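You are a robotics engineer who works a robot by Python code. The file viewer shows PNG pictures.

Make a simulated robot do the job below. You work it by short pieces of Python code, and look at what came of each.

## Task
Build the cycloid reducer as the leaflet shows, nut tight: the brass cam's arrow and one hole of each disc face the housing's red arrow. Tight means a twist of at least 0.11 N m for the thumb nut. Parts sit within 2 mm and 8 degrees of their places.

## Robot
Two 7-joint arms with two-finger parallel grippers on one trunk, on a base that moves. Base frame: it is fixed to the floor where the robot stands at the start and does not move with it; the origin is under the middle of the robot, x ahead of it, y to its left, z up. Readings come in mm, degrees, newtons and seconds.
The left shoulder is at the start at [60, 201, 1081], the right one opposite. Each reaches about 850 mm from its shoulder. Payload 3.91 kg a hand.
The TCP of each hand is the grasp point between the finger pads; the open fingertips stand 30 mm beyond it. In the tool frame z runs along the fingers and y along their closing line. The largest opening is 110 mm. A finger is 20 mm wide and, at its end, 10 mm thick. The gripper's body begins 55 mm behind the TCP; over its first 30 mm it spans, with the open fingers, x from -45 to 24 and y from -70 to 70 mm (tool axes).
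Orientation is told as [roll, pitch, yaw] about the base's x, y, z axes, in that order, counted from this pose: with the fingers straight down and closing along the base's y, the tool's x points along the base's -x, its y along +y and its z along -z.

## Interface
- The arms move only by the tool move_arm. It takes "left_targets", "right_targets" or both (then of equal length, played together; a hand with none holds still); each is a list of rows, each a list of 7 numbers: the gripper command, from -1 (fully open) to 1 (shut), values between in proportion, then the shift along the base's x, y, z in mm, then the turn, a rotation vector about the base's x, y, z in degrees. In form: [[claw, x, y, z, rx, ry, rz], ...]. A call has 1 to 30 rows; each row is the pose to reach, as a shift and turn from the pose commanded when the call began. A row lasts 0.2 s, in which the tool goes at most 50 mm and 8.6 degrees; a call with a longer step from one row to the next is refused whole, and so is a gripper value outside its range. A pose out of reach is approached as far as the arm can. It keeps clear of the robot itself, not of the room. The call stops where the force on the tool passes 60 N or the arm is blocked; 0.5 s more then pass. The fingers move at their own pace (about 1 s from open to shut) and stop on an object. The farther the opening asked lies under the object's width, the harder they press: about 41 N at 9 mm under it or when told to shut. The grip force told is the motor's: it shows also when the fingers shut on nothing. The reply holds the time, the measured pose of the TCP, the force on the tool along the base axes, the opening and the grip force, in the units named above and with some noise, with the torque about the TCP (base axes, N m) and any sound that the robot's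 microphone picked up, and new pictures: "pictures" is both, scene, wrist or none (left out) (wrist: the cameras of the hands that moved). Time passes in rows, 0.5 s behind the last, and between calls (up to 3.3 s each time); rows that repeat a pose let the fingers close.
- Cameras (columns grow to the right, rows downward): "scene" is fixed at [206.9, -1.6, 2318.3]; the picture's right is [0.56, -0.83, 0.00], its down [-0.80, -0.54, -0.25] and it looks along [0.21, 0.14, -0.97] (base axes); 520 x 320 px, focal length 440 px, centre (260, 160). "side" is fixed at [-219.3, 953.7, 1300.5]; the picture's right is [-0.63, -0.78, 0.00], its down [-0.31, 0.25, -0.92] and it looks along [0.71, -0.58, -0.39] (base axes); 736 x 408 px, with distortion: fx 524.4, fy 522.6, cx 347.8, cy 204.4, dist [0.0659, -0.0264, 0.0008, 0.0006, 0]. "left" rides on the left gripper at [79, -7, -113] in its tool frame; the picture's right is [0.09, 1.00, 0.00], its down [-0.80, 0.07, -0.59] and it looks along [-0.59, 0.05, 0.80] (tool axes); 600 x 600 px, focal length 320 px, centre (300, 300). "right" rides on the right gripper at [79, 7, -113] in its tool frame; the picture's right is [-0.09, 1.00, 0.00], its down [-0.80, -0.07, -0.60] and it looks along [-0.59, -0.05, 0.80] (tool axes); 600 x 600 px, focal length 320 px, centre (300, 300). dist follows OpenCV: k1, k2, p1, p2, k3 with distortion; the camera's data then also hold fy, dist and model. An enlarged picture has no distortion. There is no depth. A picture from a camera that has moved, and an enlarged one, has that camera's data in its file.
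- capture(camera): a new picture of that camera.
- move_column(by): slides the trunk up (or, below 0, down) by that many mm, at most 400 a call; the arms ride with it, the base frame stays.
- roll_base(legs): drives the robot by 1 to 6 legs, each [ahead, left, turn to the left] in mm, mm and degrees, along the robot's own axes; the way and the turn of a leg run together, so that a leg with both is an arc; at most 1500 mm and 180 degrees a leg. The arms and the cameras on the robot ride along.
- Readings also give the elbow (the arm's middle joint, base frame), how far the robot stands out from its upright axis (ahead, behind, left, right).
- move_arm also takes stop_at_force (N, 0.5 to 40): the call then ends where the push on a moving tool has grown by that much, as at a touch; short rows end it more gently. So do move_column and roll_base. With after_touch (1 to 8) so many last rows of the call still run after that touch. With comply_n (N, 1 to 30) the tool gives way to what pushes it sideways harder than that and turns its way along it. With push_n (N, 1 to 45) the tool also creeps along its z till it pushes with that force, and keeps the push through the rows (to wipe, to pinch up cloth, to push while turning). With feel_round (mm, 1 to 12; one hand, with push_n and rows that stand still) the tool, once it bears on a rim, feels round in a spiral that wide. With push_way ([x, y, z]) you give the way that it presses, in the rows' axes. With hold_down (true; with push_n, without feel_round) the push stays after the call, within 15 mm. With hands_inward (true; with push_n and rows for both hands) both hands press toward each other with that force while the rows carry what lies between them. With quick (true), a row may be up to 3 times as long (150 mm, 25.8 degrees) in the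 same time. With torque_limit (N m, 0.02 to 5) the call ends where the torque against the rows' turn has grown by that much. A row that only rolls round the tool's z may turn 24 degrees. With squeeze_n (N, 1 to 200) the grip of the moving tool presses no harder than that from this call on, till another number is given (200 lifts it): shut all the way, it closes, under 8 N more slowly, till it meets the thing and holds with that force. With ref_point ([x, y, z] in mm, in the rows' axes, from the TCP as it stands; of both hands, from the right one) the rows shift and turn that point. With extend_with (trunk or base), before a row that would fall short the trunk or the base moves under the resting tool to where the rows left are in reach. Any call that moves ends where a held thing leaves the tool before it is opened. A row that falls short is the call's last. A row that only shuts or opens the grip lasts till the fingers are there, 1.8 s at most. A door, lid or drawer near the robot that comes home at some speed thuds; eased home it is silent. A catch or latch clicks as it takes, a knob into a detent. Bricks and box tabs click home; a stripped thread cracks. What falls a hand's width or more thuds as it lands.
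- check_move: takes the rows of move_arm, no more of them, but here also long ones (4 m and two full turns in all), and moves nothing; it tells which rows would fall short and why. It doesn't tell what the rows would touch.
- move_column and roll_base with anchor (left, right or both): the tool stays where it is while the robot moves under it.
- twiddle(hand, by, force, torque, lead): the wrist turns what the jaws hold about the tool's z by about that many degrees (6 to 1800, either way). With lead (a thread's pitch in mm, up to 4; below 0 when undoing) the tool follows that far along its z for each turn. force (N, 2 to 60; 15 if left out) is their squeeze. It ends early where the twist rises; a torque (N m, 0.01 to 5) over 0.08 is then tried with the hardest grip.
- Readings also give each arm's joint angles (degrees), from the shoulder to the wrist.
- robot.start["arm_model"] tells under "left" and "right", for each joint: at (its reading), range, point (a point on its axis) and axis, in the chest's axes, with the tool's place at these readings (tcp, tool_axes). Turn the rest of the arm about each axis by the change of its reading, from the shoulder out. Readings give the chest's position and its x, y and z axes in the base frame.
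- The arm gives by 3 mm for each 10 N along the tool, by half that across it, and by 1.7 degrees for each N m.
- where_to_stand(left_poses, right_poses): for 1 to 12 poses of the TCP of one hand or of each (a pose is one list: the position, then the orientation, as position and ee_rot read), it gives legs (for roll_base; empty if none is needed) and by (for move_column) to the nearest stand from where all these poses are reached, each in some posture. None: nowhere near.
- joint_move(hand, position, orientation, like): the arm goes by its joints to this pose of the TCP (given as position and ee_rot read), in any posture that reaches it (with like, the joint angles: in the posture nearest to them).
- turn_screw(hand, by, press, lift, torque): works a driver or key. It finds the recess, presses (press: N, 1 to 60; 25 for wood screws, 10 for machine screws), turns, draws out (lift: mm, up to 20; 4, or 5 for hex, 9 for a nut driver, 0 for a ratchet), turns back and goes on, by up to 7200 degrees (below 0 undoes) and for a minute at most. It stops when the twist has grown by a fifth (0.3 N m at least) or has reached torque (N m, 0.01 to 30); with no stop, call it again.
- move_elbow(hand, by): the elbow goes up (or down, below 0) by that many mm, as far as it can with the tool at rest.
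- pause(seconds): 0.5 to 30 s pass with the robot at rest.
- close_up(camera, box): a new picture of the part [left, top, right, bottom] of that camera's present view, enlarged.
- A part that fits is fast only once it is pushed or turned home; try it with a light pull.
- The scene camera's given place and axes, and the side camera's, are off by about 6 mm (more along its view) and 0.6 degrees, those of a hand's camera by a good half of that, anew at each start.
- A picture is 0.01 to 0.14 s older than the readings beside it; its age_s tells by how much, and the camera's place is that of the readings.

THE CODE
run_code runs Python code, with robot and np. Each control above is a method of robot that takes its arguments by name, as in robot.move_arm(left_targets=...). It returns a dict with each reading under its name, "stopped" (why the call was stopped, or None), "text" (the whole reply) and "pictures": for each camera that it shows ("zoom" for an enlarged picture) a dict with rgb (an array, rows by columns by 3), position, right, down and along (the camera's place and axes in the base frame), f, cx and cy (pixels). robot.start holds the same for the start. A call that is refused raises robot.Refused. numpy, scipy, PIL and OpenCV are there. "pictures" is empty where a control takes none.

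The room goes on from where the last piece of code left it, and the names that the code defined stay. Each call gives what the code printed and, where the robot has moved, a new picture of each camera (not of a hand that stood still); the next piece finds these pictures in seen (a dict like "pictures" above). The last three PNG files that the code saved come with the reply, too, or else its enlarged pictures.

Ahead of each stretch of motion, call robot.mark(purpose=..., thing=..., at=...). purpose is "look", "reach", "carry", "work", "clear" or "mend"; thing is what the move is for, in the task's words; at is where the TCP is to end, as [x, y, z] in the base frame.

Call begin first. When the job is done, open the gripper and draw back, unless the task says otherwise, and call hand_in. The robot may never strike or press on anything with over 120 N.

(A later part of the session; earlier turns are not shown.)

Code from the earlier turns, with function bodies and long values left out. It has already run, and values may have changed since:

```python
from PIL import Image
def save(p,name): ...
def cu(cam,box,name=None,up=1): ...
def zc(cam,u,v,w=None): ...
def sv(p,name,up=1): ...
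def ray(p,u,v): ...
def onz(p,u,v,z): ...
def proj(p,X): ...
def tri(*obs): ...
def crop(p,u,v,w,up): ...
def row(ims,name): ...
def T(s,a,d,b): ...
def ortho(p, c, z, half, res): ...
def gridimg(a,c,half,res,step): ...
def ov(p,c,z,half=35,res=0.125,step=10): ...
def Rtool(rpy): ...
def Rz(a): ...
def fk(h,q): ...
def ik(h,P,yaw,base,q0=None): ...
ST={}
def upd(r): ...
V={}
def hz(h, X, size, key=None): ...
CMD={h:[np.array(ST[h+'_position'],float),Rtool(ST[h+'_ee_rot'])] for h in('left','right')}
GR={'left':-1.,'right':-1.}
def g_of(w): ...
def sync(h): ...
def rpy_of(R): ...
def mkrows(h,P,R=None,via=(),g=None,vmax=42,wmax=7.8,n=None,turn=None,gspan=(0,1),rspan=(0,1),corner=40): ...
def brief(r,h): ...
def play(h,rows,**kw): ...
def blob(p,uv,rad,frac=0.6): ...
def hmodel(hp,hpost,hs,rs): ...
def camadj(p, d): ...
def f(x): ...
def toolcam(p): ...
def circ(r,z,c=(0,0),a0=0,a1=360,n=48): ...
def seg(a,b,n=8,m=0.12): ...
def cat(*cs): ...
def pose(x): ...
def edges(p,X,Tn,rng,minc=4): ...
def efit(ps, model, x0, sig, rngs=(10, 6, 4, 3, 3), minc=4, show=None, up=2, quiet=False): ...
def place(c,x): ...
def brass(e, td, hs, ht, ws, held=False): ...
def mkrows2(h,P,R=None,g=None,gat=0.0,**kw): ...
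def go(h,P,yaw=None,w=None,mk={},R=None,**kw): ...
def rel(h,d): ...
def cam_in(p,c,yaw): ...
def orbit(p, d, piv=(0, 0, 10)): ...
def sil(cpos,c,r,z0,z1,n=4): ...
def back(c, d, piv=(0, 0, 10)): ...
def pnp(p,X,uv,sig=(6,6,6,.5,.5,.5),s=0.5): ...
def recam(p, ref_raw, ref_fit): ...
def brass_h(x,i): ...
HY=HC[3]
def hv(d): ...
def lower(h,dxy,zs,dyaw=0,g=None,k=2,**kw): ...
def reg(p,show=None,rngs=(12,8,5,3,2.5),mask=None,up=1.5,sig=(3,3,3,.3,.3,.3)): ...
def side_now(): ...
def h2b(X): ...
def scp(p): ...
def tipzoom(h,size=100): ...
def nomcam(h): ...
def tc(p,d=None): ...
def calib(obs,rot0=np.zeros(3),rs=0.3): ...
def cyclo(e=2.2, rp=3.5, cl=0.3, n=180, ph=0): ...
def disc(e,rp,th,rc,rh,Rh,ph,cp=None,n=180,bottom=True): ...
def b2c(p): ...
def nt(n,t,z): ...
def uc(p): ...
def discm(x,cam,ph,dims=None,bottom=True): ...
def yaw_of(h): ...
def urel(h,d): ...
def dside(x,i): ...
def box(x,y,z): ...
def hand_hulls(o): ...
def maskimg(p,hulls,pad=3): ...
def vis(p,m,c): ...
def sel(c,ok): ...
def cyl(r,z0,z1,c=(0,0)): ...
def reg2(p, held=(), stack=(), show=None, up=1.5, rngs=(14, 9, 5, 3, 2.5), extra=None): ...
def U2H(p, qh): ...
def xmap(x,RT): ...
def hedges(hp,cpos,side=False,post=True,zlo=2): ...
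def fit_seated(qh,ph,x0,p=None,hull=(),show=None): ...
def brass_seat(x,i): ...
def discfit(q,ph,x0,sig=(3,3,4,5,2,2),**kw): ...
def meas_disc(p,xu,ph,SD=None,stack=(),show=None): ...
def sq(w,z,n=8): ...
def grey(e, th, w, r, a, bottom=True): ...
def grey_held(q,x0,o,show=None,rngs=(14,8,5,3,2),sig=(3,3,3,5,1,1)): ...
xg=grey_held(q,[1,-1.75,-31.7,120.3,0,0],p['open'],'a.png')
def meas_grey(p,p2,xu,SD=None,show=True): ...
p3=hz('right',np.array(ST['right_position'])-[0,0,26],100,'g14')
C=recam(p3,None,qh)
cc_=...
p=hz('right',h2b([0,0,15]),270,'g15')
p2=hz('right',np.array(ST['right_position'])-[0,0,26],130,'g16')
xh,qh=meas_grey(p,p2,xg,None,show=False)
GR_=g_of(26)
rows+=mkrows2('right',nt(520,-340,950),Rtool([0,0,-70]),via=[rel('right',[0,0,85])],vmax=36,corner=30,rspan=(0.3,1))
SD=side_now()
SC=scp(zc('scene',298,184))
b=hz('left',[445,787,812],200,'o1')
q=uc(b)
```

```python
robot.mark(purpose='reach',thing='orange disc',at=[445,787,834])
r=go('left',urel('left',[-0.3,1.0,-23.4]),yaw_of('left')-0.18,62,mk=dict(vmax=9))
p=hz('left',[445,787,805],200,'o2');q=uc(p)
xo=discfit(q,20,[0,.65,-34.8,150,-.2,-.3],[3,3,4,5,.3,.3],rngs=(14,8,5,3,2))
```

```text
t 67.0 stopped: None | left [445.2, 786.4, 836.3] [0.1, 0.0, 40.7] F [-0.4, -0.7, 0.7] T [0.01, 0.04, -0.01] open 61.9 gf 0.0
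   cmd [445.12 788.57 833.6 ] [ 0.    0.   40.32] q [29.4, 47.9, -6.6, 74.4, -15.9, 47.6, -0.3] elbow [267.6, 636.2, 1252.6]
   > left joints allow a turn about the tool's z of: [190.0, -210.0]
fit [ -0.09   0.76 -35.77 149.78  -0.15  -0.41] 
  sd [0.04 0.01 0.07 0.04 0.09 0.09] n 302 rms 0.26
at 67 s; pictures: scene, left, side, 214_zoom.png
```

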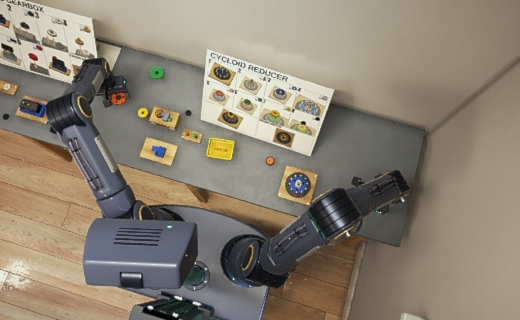

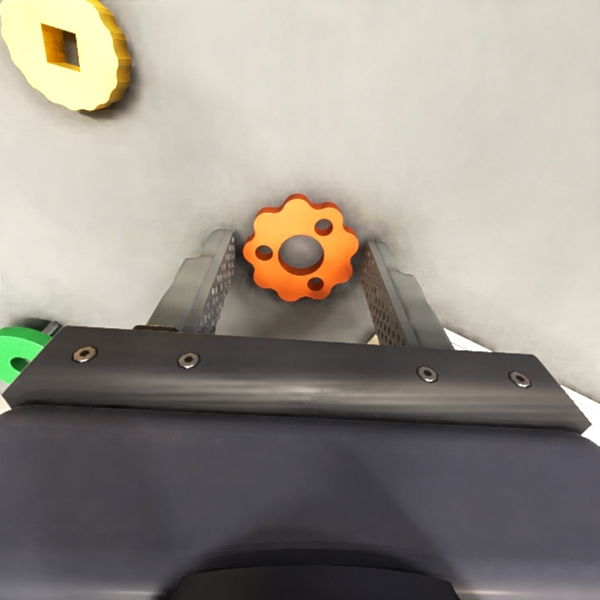

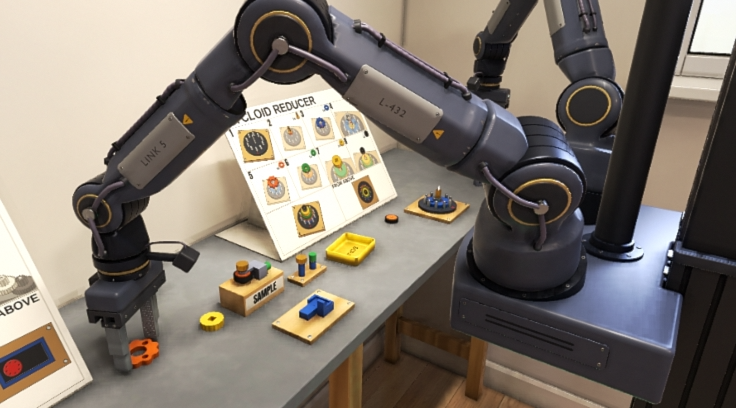

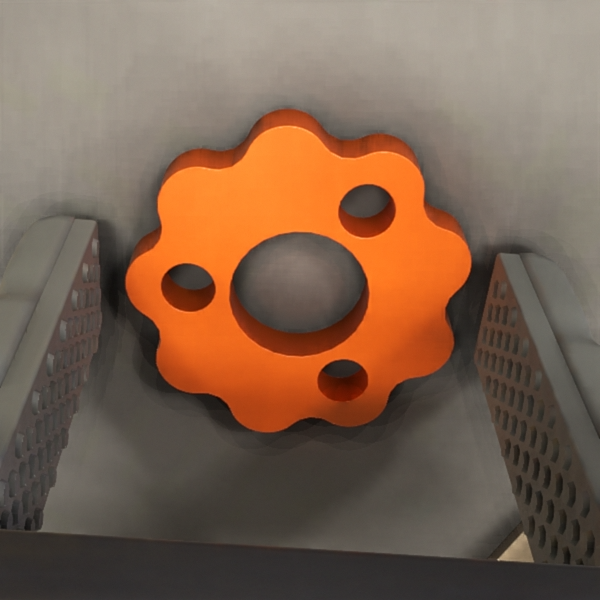

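```python
r=play('left',[[GR['left'],0,0,-1.4,0,0,0],[1,0,0,-1.4,0,0,0],[1,0,0,-1.4,0,0,0]],squeeze_n=14)
p=hz('left',[445,787,805],200,'o3');q=uc(p)
xo=discfit(q,20,[0,.65,-34.4,150,-.2,-.3],rngs=(10,6,4,3,2),show='a.png',up=1.2)
```

```text
t 68.7 stopped: None | left [444.6, 785.5, 834.8] [0.0, -0.4, 40.5] F [0.2, 0.2, 0.3] T [0.03, 0.04, -0.01] open 54.0 gf 12.7
   cmd [445.12 788.57 832.2 ] [ 0.    0.   40.32] q [29.5, 47.9, -6.6, 74.6, -15.9, 47.1, -0.3] elbow [268.0, 633.8, 1251.6]
   > left joints allow a turn about the tool's z of: [190.0, -210.0]
fit [ -0.39   0.6  -34.38 149.8   -0.15  -0.05] 
  sd [0.04 0.02 0.07 0.04 0.1  0.09] n 302 rms 0.32
at 69 s; pictures: scene, left, side, a.png
```

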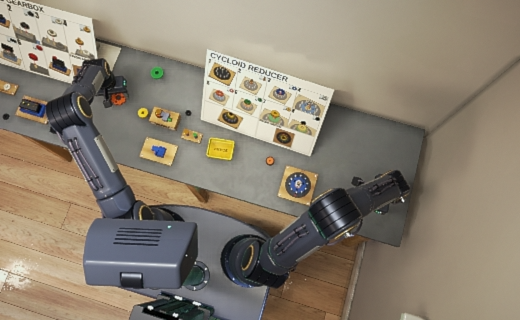

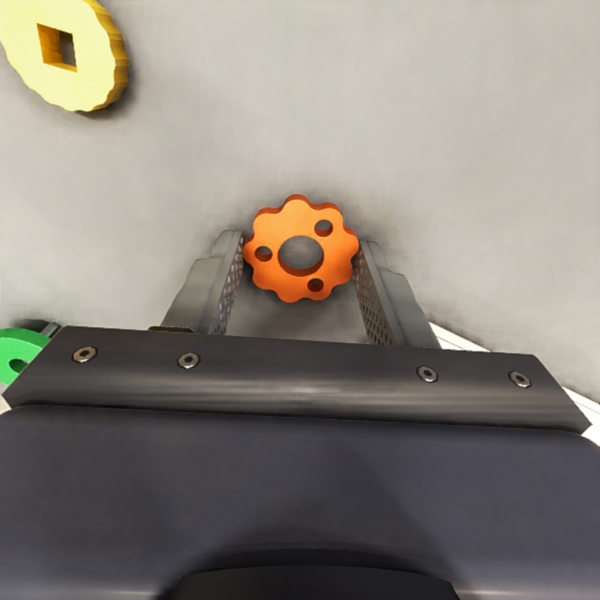

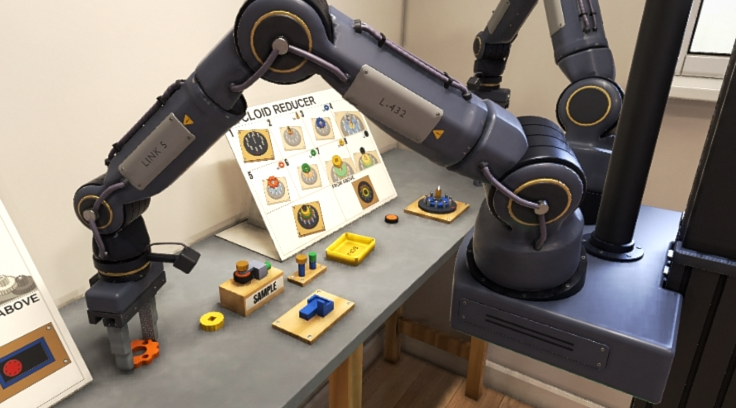

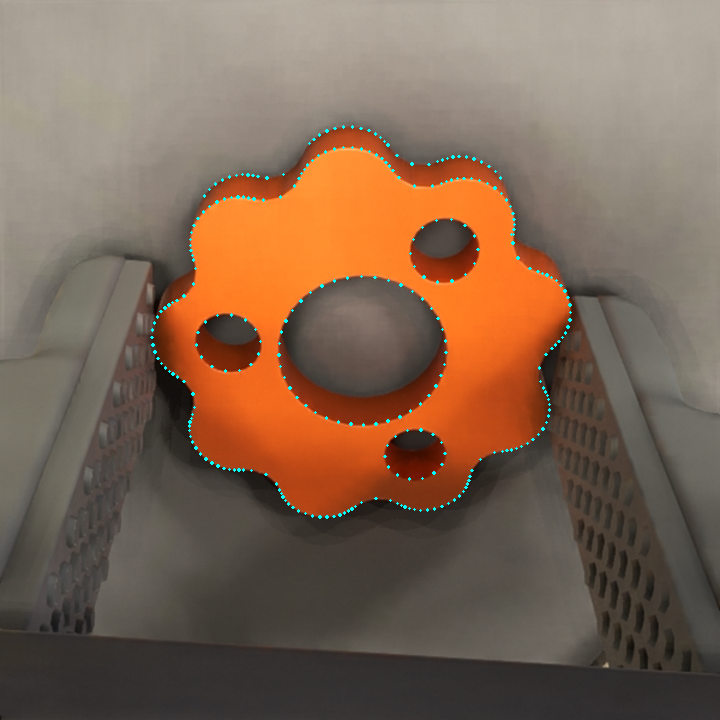

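```python
robot.mark(purpose='carry',thing='orange disc',at=[534,58.5,863])
LOFF=np.array([-0.3,2.0,0.3])
yw=HY-149.8-0.15
tgt=h2b([-2,0,21+34.4])-Rz(yw)@np.array([xo[0],xo[1],0])+LOFF
top=tgt.copy();top[2]=925
rows=mkrows2('left',tgt+[0,0,36],Rtool([0,0,yw]),via=[rel('left',[0,0,100]),nt(560,400,935),top+[0,0,8]],vmax=44,corner=26,rspan=(0.1,0.8))
last=rows[-1]
for dz in(6,15,24,31,35,36): rows.append([last[0],last[1],last[2],last[3]-dz]+last[4:])
print(len(rows),np.array(rows)[-11:,1:4]+CMD['left'][0])
```

```text
28 [[510.25 160.14 933.41]
 [520.3  117.83 933.24]
 [530.33  75.56 932.38]
 [533.92  60.46 915.8 ]
 [533.92  60.46 907.1 ]
 [533.92  60.46 901.1 ]
 [533.92  60.46 892.1 ]
 [533.92  60.46 883.1 ]
 [533.92  60.46 876.1 ]
 [533.92  60.46 872.1 ]
 [533.92  60.46 871.1 ]]
at 69 s; pictures: none, as the robot has not moved
```

```python
r=play('left',rows)
STK=[cyl(28.5,0,8,(2,0)),cyl(7,0,45)]
a=hz('left',h2b([0,0,20]),260,'o4'); SD=side_now()
xo,xh,qh=meas_disc(a,xo,20,SD,STK,show='a.png')
```

```text
t 74.6 stopped: None | left [534.3, 55.6, 872.3] [0.0, -0.3, 47.1] F [-0.1, -0.4, -0.4] T [0.03, 0.01, 0.03] open 54.0 gf 11.9
   cmd [533.92  60.46 871.1 ] [ 0.    0.   46.87] q [-53.0, 72.7, 1.2, 71.3, -16.6, 53.4, 95.4] elbow [361.0, 242.4, 1262.3]
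   > left joints allow a turn about the tool's z of: [290.0, -110.0]
fit [ -0.49   0.6  -34.31 149.77  -0.29   0.36] 
  sd [0.06 0.02 0.1  0.06 0.13 0.12] n 302 rms 0.35
fit [-1.45 -0.86 -1.58 -0.05 -0.57  0.31] 
  sd [0.03 0.03 0.09 0.09 0.07 0.05] n 128 rms 0.37
hand cam: disc in housing [-3.42  1.52 21.05  0.33  0.33 -0.54]  tcp [-4.37  1.85 55.36]
side cam: lateral difference 0.06 along [0.92 0.39] dz 0.57
at 75 s; pictures: scene, left, side, a.png, b.png
```

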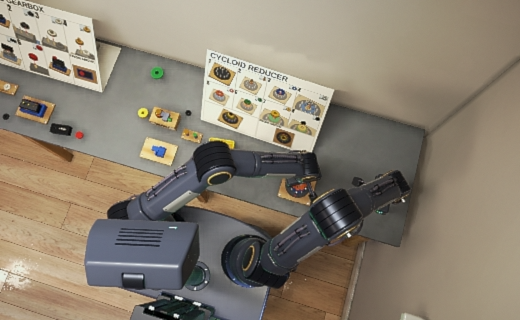

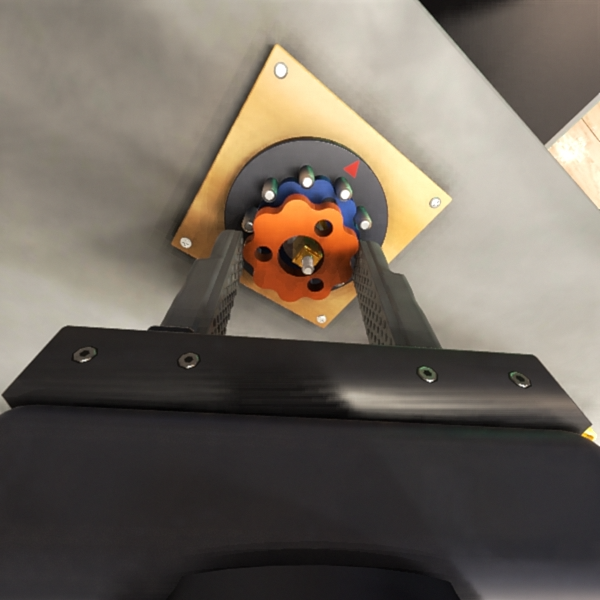

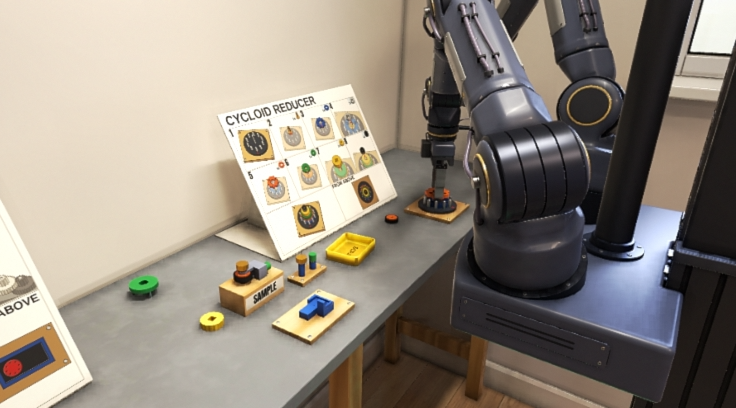

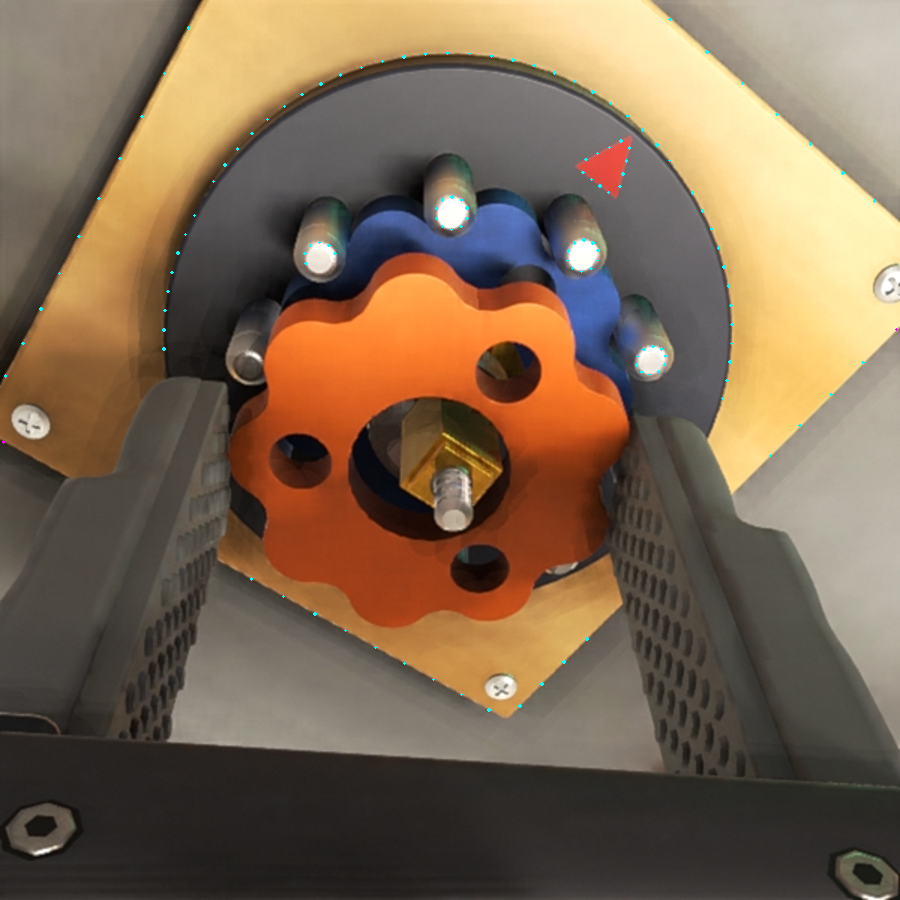

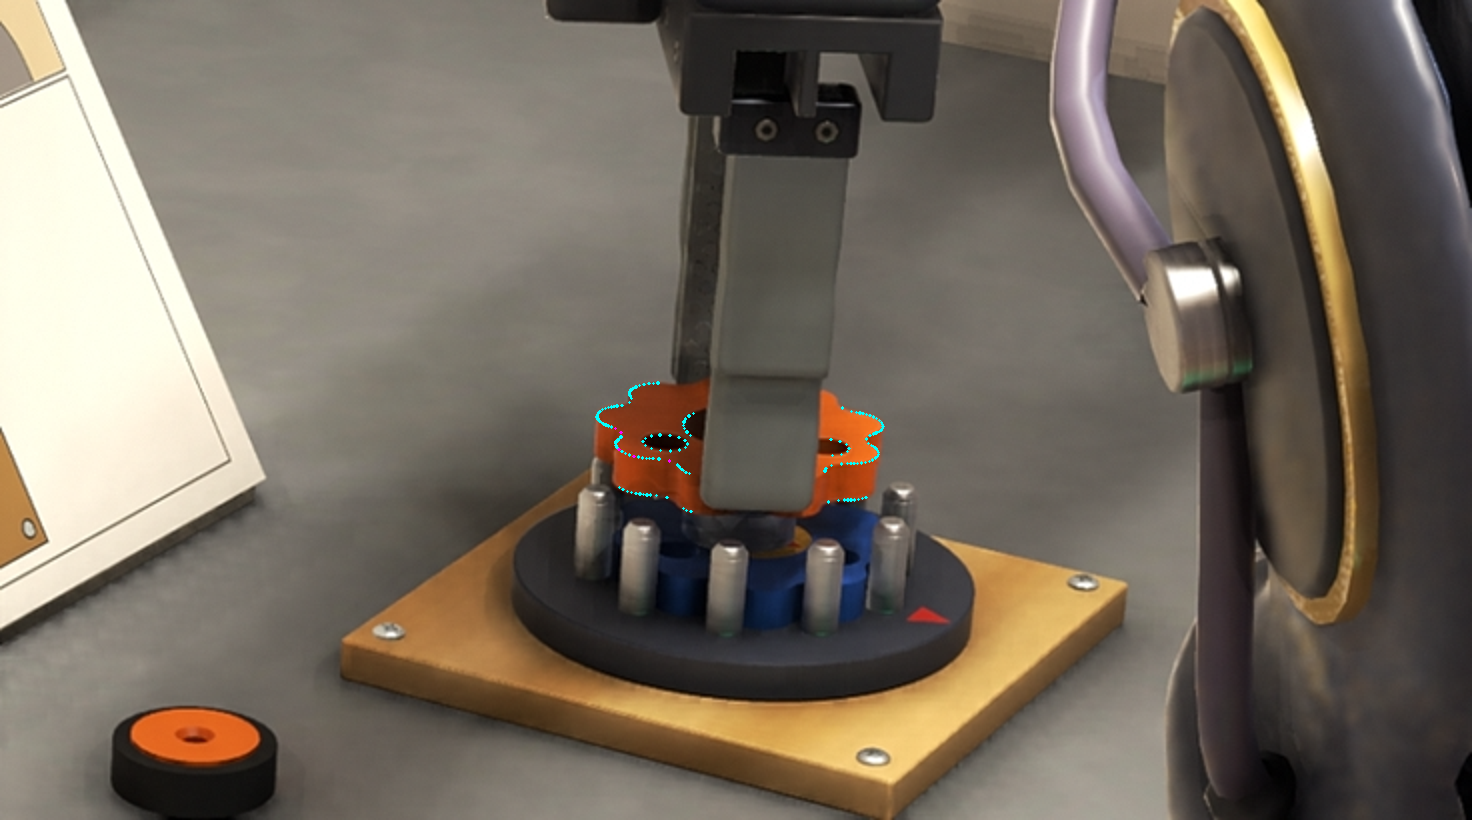

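```python
r=lower('left',hv([1.0,-1.3,0]),[1.2,2.4,2.4],k=2,dyaw=-0.3)
a=hz('left',h2b([0,0,20]),260,'o5'); SD=side_now()
xo,xh,qh=meas_disc(a,xo,20,SD,STK,show='a.png')
```

```text
t 75.4 stopped: None | left [531.9, 57.6, 871.0] [0.2, -0.2, 46.6] F [0.1, 0.1, -0.5] T [0.0, 0.02, 0.0] open 54.0 gf 12.4
   cmd [532.59  61.41 868.7 ] [ 0.    0.   46.57] q [-52.9, 72.7, 1.3, 71.8, -16.7, 52.9, 95.0] elbow [364.0, 244.1, 1262.9]
   > left joints allow a turn about the tool's z of: [290.0, -110.0]
fit [ -0.52   0.6  -34.27 149.76  -0.2    0.37] 
  sd [0.06 0.02 0.1  0.06 0.13 0.12] n 302 rms 0.37
fit [-2.17 -0.58 -2.75  0.05 -0.61  0.33] 
  sd [0.03 0.03 0.09 0.08 0.07 0.05] n 123 rms 0.39
hand cam: disc in housing [-2.1  -0.37 18.65 -0.22  0.24 -0.62]  tcp [-3.1  -0.04 52.91]
side cam: lateral difference 0.28 along [0.92 0.39] dz 0.30
at 75 s; pictures: scene, side, a.png, b.png
```

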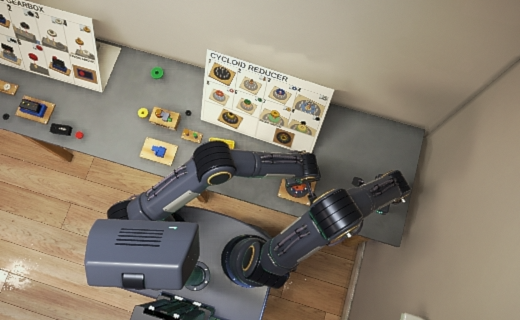

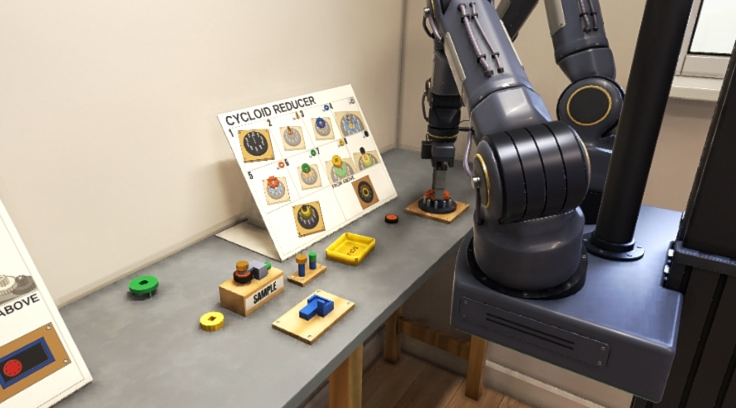

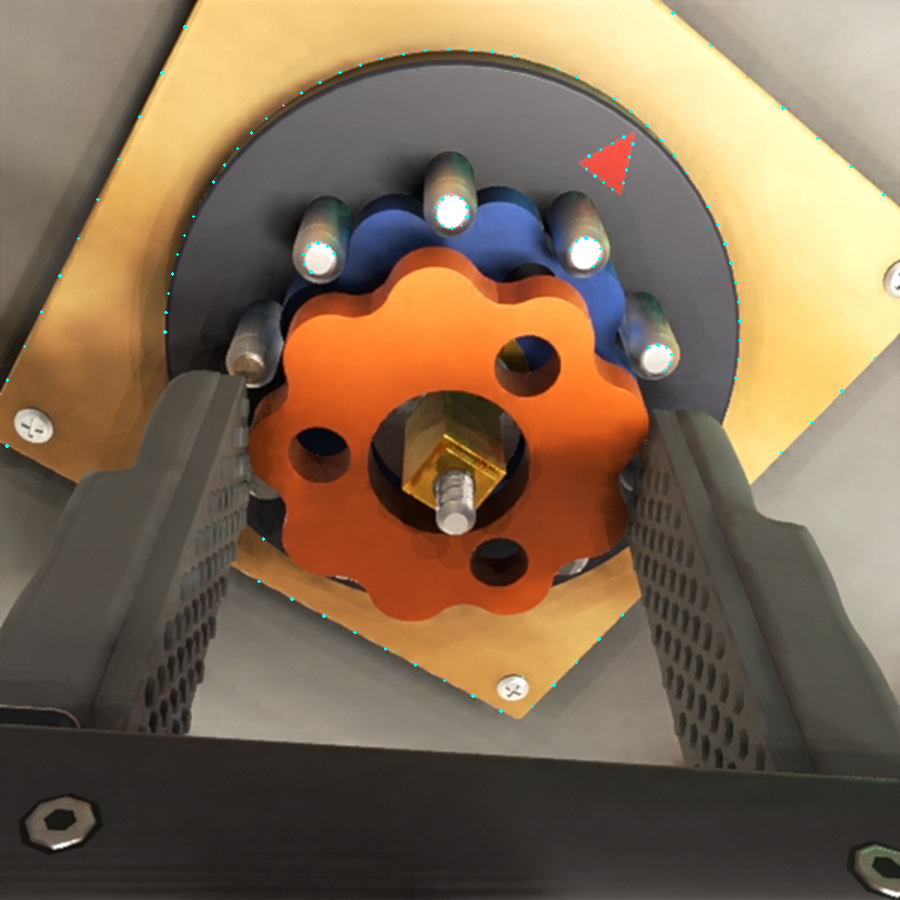

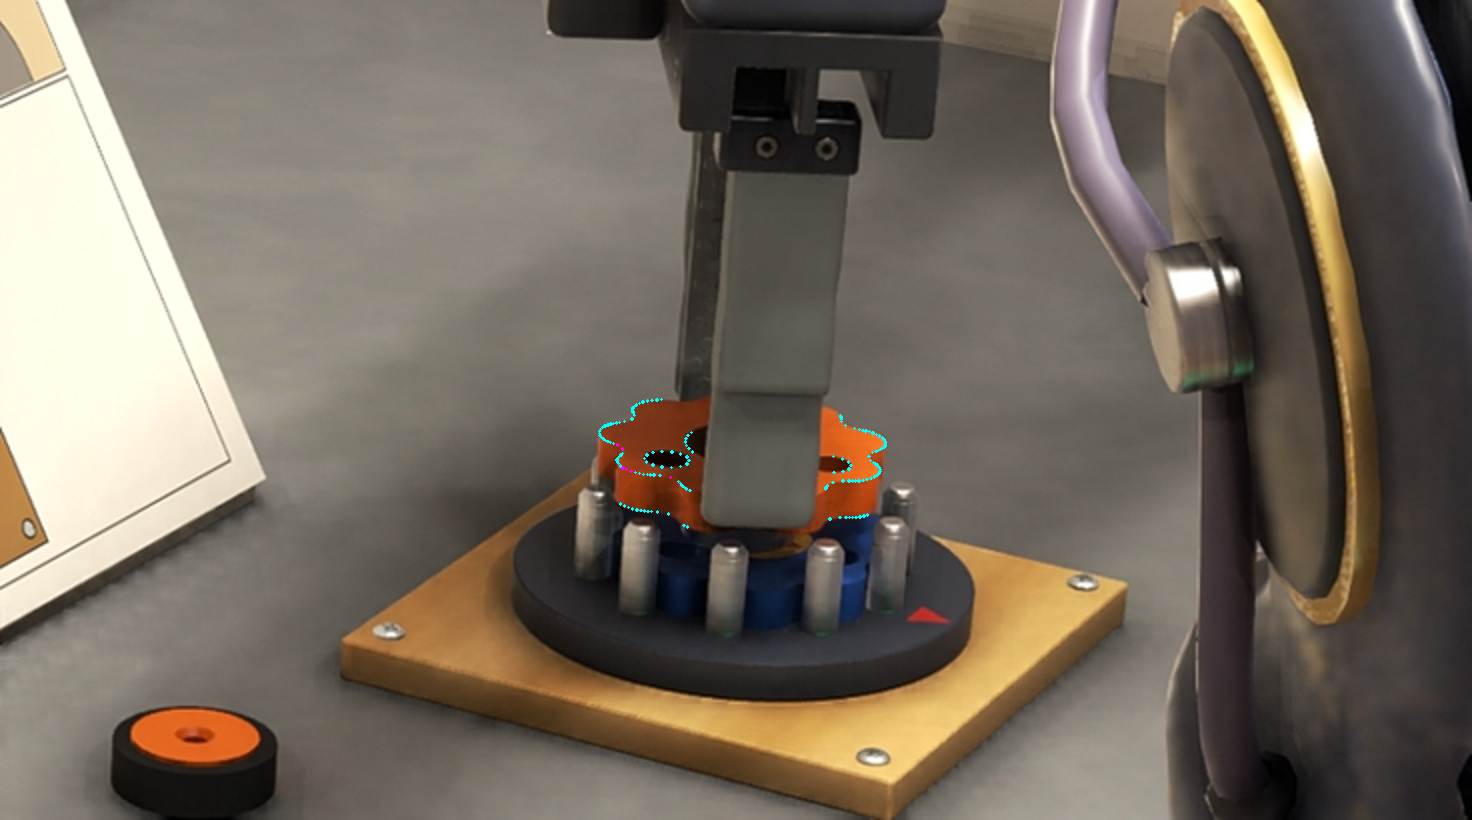

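```python
xx=efit([SC],lambda x,i:place(circ(11,15.3,n=40),x),[-2,0,0,0,0,0],[1,1,.01,.01,.01,.01],rngs=(3,2,2))
r=lower('left',hv([0.35,0.3,0]),[1.2,2.3,3.3,4.2,5.0,5.3],k=2,stop_at_force=3)
a=hz('left',h2b([0,0,16]),270,'o6'); SD=side_now()
xo,xh,qh=meas_disc(a,xo,20,SD,STK,show='a.png')
```

```text
fit [-1.93  0.12 -0.    0.   -0.   -0.  ] 
  sd [0.1  0.1  0.01 0.01 0.01 0.01] n 40 rms 0.19
t 76.8 stopped: None | left [532.4, 57.3, 866.9] [0.2, -0.2, 46.6] F [-0.3, -0.1, -0.4] T [-0.03, -0.01, 0.0] open 54.0 gf 12.3
   cmd [532.34  61.02 863.4 ] [ 0.    0.   46.57] q [-52.8, 73.2, 1.2, 71.6, -16.7, 52.6, 95.0] elbow [362.5, 242.8, 1260.7]
   > left joints allow a turn about the tool's z of: [290.0, -110.0]
fit [ -0.51   0.58 -34.27 149.72  -0.29   0.29] 
  sd [0.06 0.02 0.1  0.06 0.13 0.13] n 299 rms 0.36
fit [-2.5   0.56 -2.77  0.07 -0.54  0.32] 
  sd [0.03 0.03 0.08 0.08 0.07 0.05] n 121 rms 0.38
hand cam: disc in housing [-2.3   0.08 14.68 -0.24  0.28 -0.5 ]  tcp [-3.27  0.4  48.94]
side cam: lateral difference 0.22 along [0.92 0.39] dz 0.17
at 77 s; pictures: scene, left, side, a.png, b.png
```

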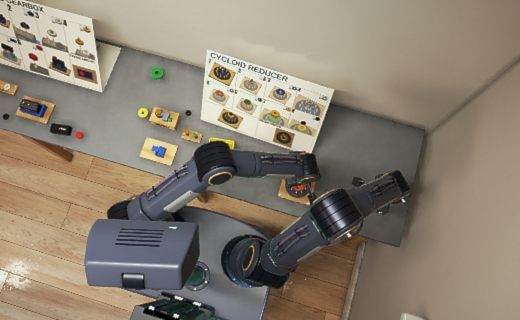

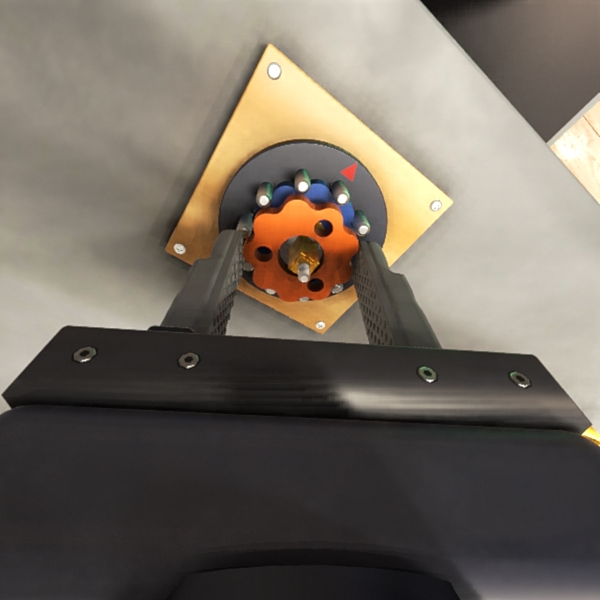

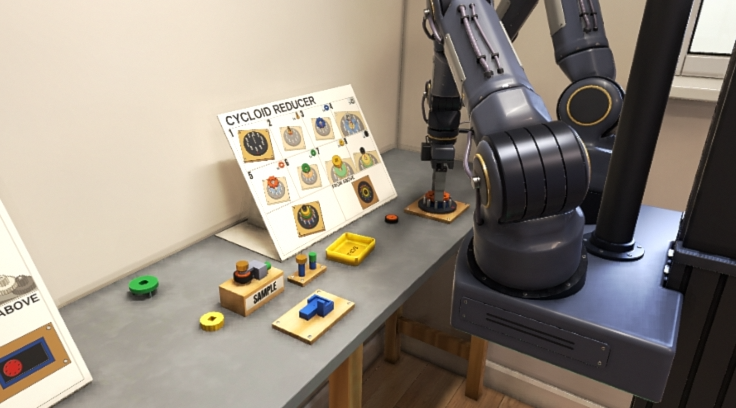

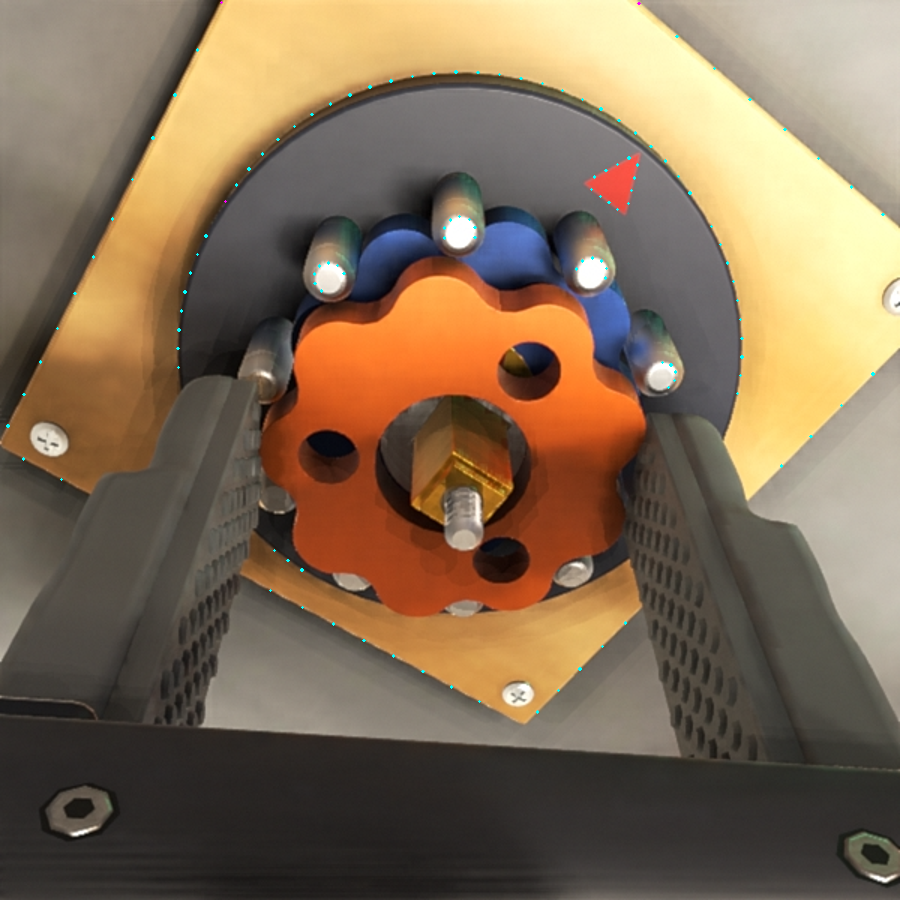

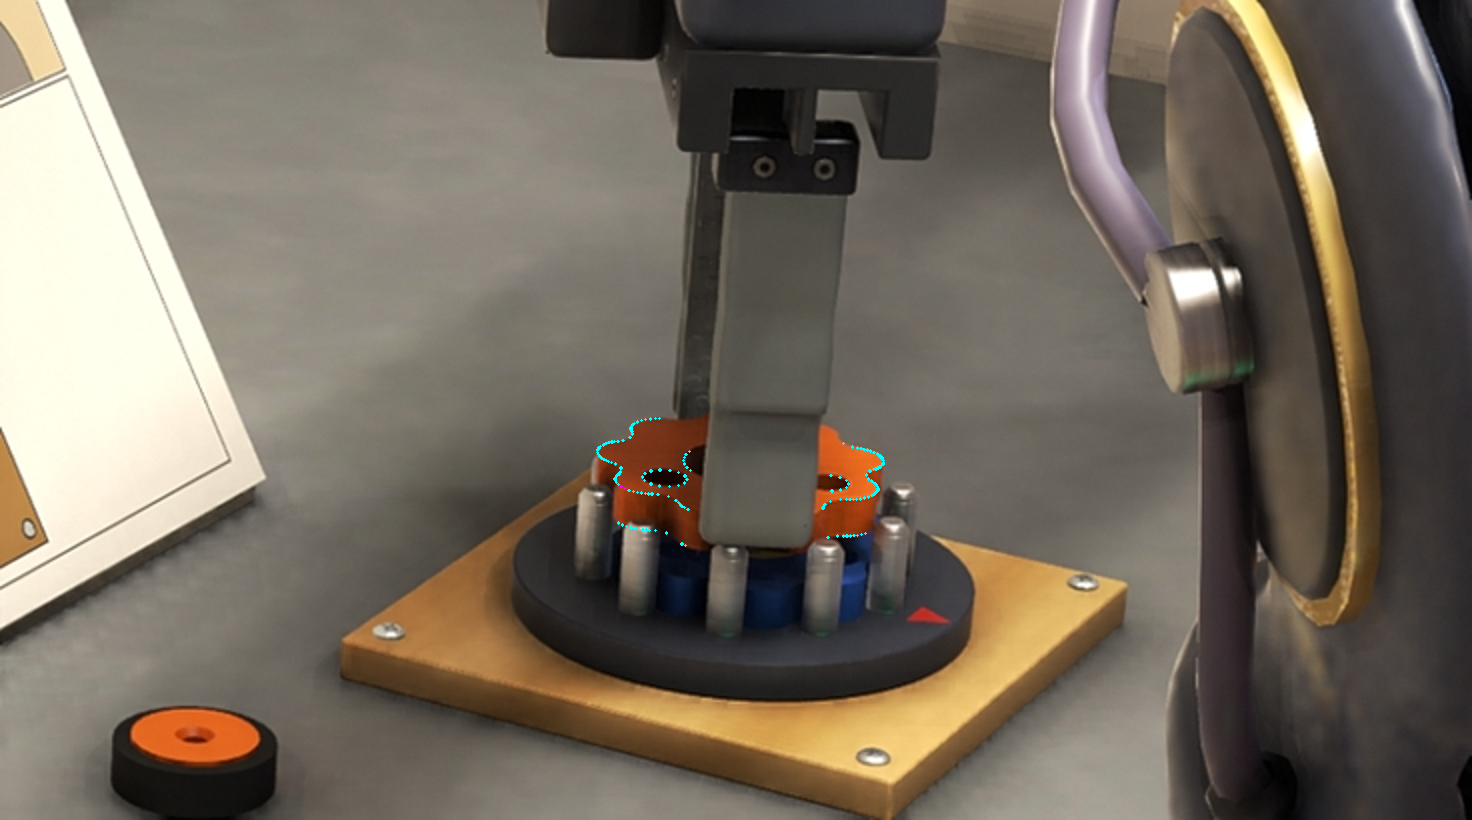

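```python
r=lower('left',hv([0.25,0,0]),[0.7,1.4,1.4],k=1,stop_at_force=3)
a=hz('left',h2b([0,0,16]),270,'o7'); SD=side_now()
xo,xh,qh=meas_disc(a,xo,20,SD,STK)
```

```text
t 77.6 stopped: None | left [533.4, 58.1, 866.6] [0.2, -0.2, 46.6] F [-1.5, 1.0, -0.3] T [0.01, 0.04, 0.01] open 54.0 gf 12.1
   cmd [532.1   60.95 862.  ] [ 0.    0.   46.57] q [-52.7, 73.4, 1.2, 71.6, -16.7, 52.5, 95.0] elbow [368.8, 242.0, 1263.1]
   > left joints allow a turn about the tool's z of: [290.0, -110.0]
fit [ -0.47   0.61 -34.23 149.76  -0.13   0.15] 
  sd [0.06 0.02 0.1  0.06 0.13 0.13] n 300 rms 0.36
fit [-1.42 -0.36 -2.75  0.11 -0.56  0.33] 
  sd [0.03 0.03 0.08 0.08 0.07 0.05] n 122 rms 0.39
hand cam: disc in housing [-2.38 -0.08 13.6  -0.19  0.08 -0.53]  tcp [-3.38  0.28 47.82]
side cam: lateral difference 0.20 along [0.92 0.39] dz 0.17
at 78 s; pictures: scene, side, 237_zoom.png, 238_zoom.png
```

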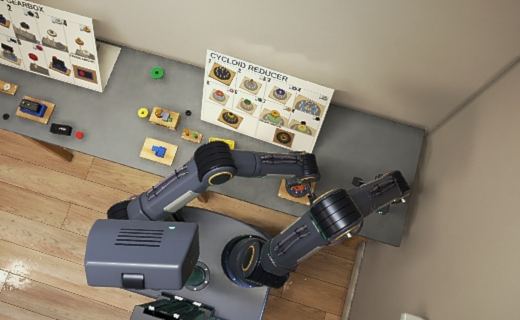

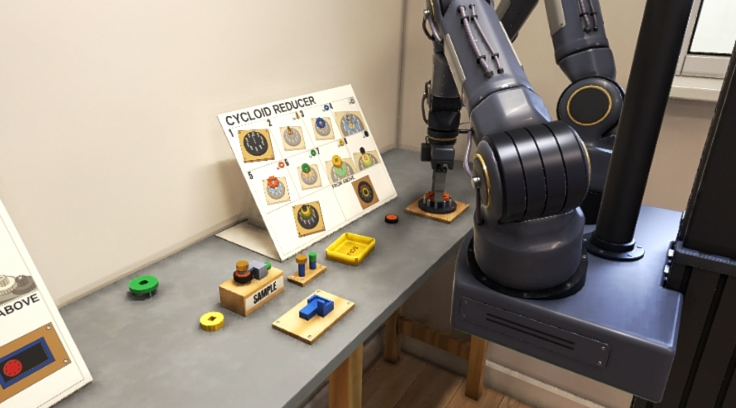

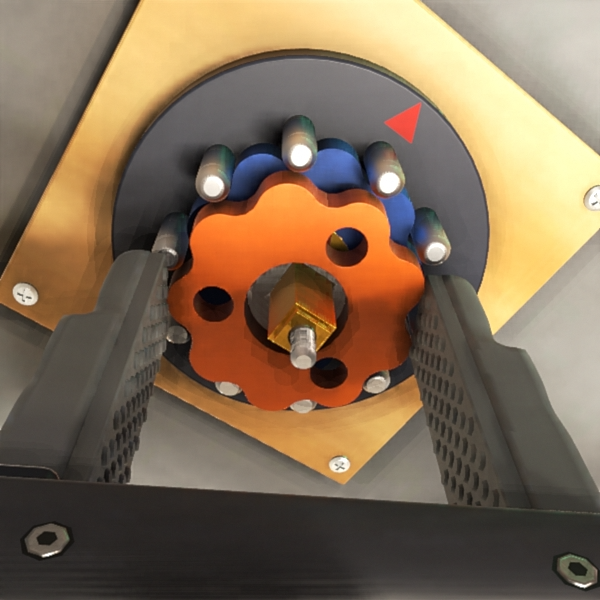

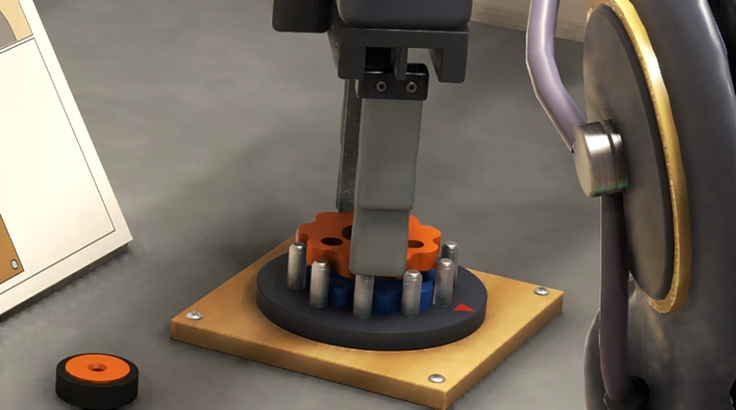

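```python
robot.mark(purpose='clear',thing='orange disc',at=[532.5,57.5,866])
d=hv([0.55,-0.15,0])
r=play('left',[[1,*d,0,0,0],[1,*d,0,0,0],[g_of(64),*d,0,0,0],[g_of(64),*d,0,0,0]])
a=hz('left',h2b([0,0,12]),260,'o8'); SD=side_now()
qh=reg2(a,[],[cyl(28.5,0,8,(2,0)),cyl(28.5,8,15,(-2,0)),cyl(7,0,45)])
fit_seated(qh,20,[-2,0,7.8,0,0,0])
row([Image.fromarray(a['rgb']).resize((900,900),Image.BICUBIC),crop(SD,372,225,300,3)],'a.png')
```

```text
t 78.7 stopped: None | left [533.0, 58.1, 866.2] [0.1, -0.2, 46.7] F [0.3, 0.5, 3.1] T [0.1, 0.04, 0.0] open 64.0 gf 0.0
   cmd [531.53  60.94 862.  ] [ 0.    0.   46.57] q [-52.8, 73.4, 1.2, 71.6, -16.7, 52.5, 95.0] elbow [364.4, 240.7, 1260.9]
   > left joints allow a turn about the tool's z of: [290.0, -110.0]
fit [-1.41 -0.4  -2.76  0.01 -0.58  0.29] 
  sd [0.02 0.03 0.07 0.07 0.06 0.05] n 171 rms 0.47
fit [-2.17 -0.24  7.97 -0.77 -0.16 -0.19] 
  sd [0.06 0.04 0.11 0.06 0.14 0.14] n 206 rms 0.30
at 79 s; pictures: scene, left, side, a.png
```

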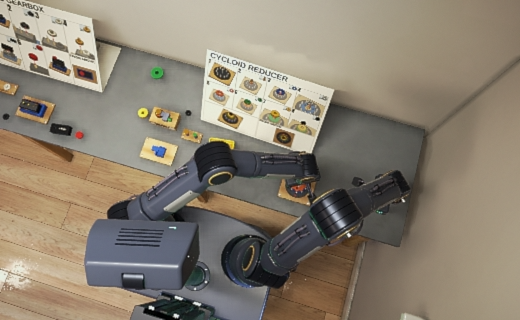

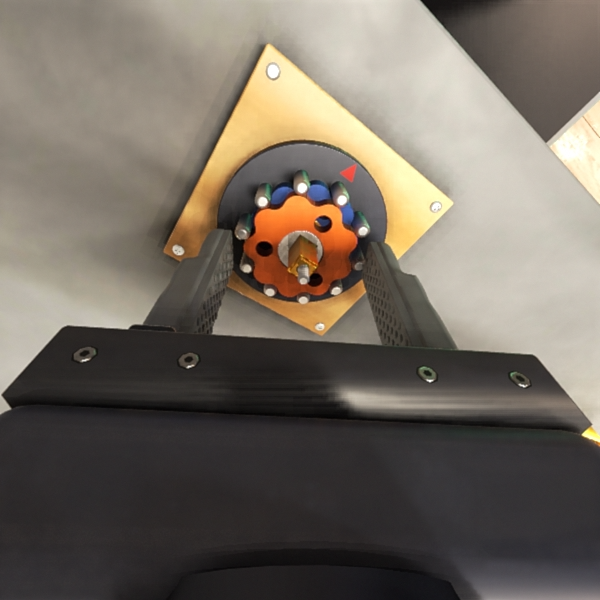

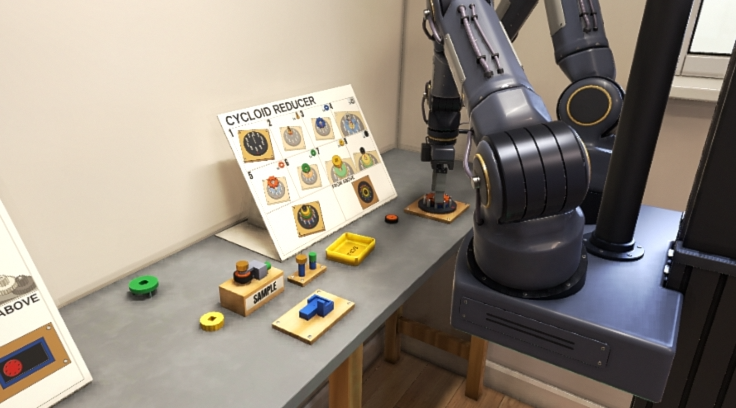

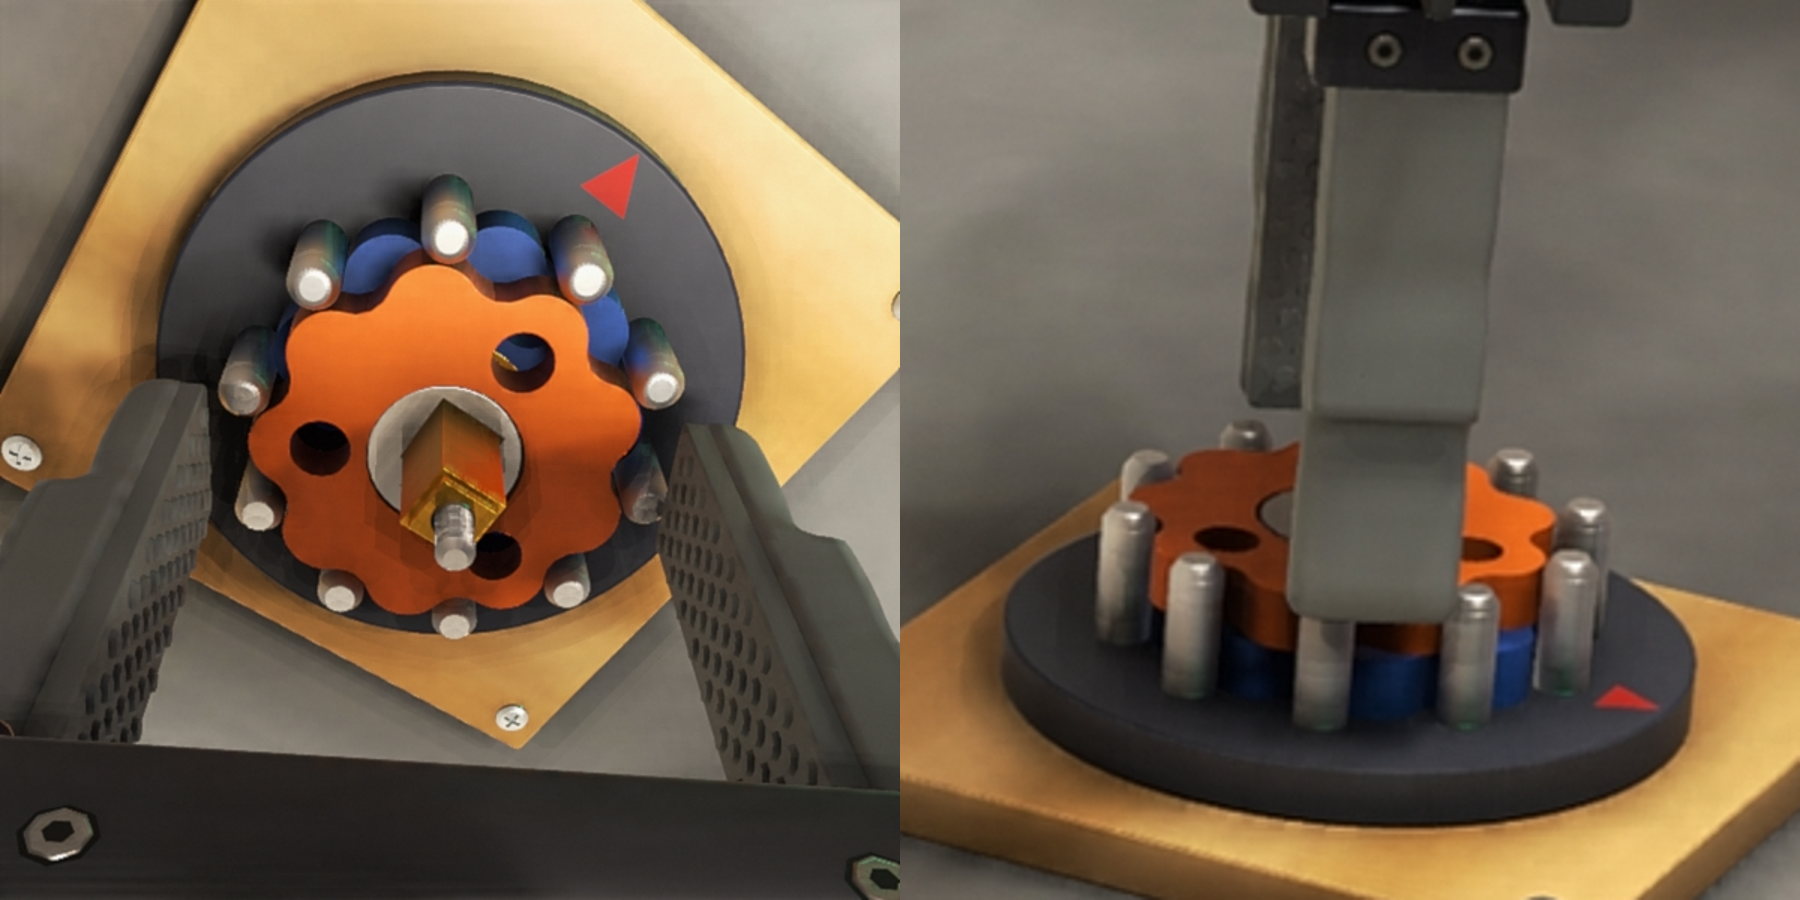

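```python
robot.mark(purpose='reach',thing='green carrier',at=[600,723,848])
r=go('left',[602,725,872],17,60,mk=dict(via=[rel('left',[0,0,66]),nt(560,400,940),nt(765,505,935)],vmax=44,corner=45,gat=0.2,rspan=(0.1,0.8)))
b=hz('left',[600,723,812],170,'gr1'); p=zc('side',145,283);V['gr1s']=p
row([Image.fromarray(b['rgb']).resize((900,900),Image.BICUBIC),crop(p,368,204,300,3)],'a.png')
```

```text
t 83.5 stopped: None | left [601.3, 720.9, 873.3] [-0.1, -0.3, 16.8] F [1.3, 0.2, -0.5] T [0.0, 0.01, -0.02] open 60.0 gf 0.0
   cmd [602. 725. 872.] [ 0.  0. 17.] q [16.9, 59.8, 0.1, 50.9, -21.1, 64.4, -8.9] elbow [345.0, 599.5, 1212.2]
   > left joints allow a turn about the tool's z of: [170.0, -200.0]
at 84 s; pictures: scene, left, side, a.png
```

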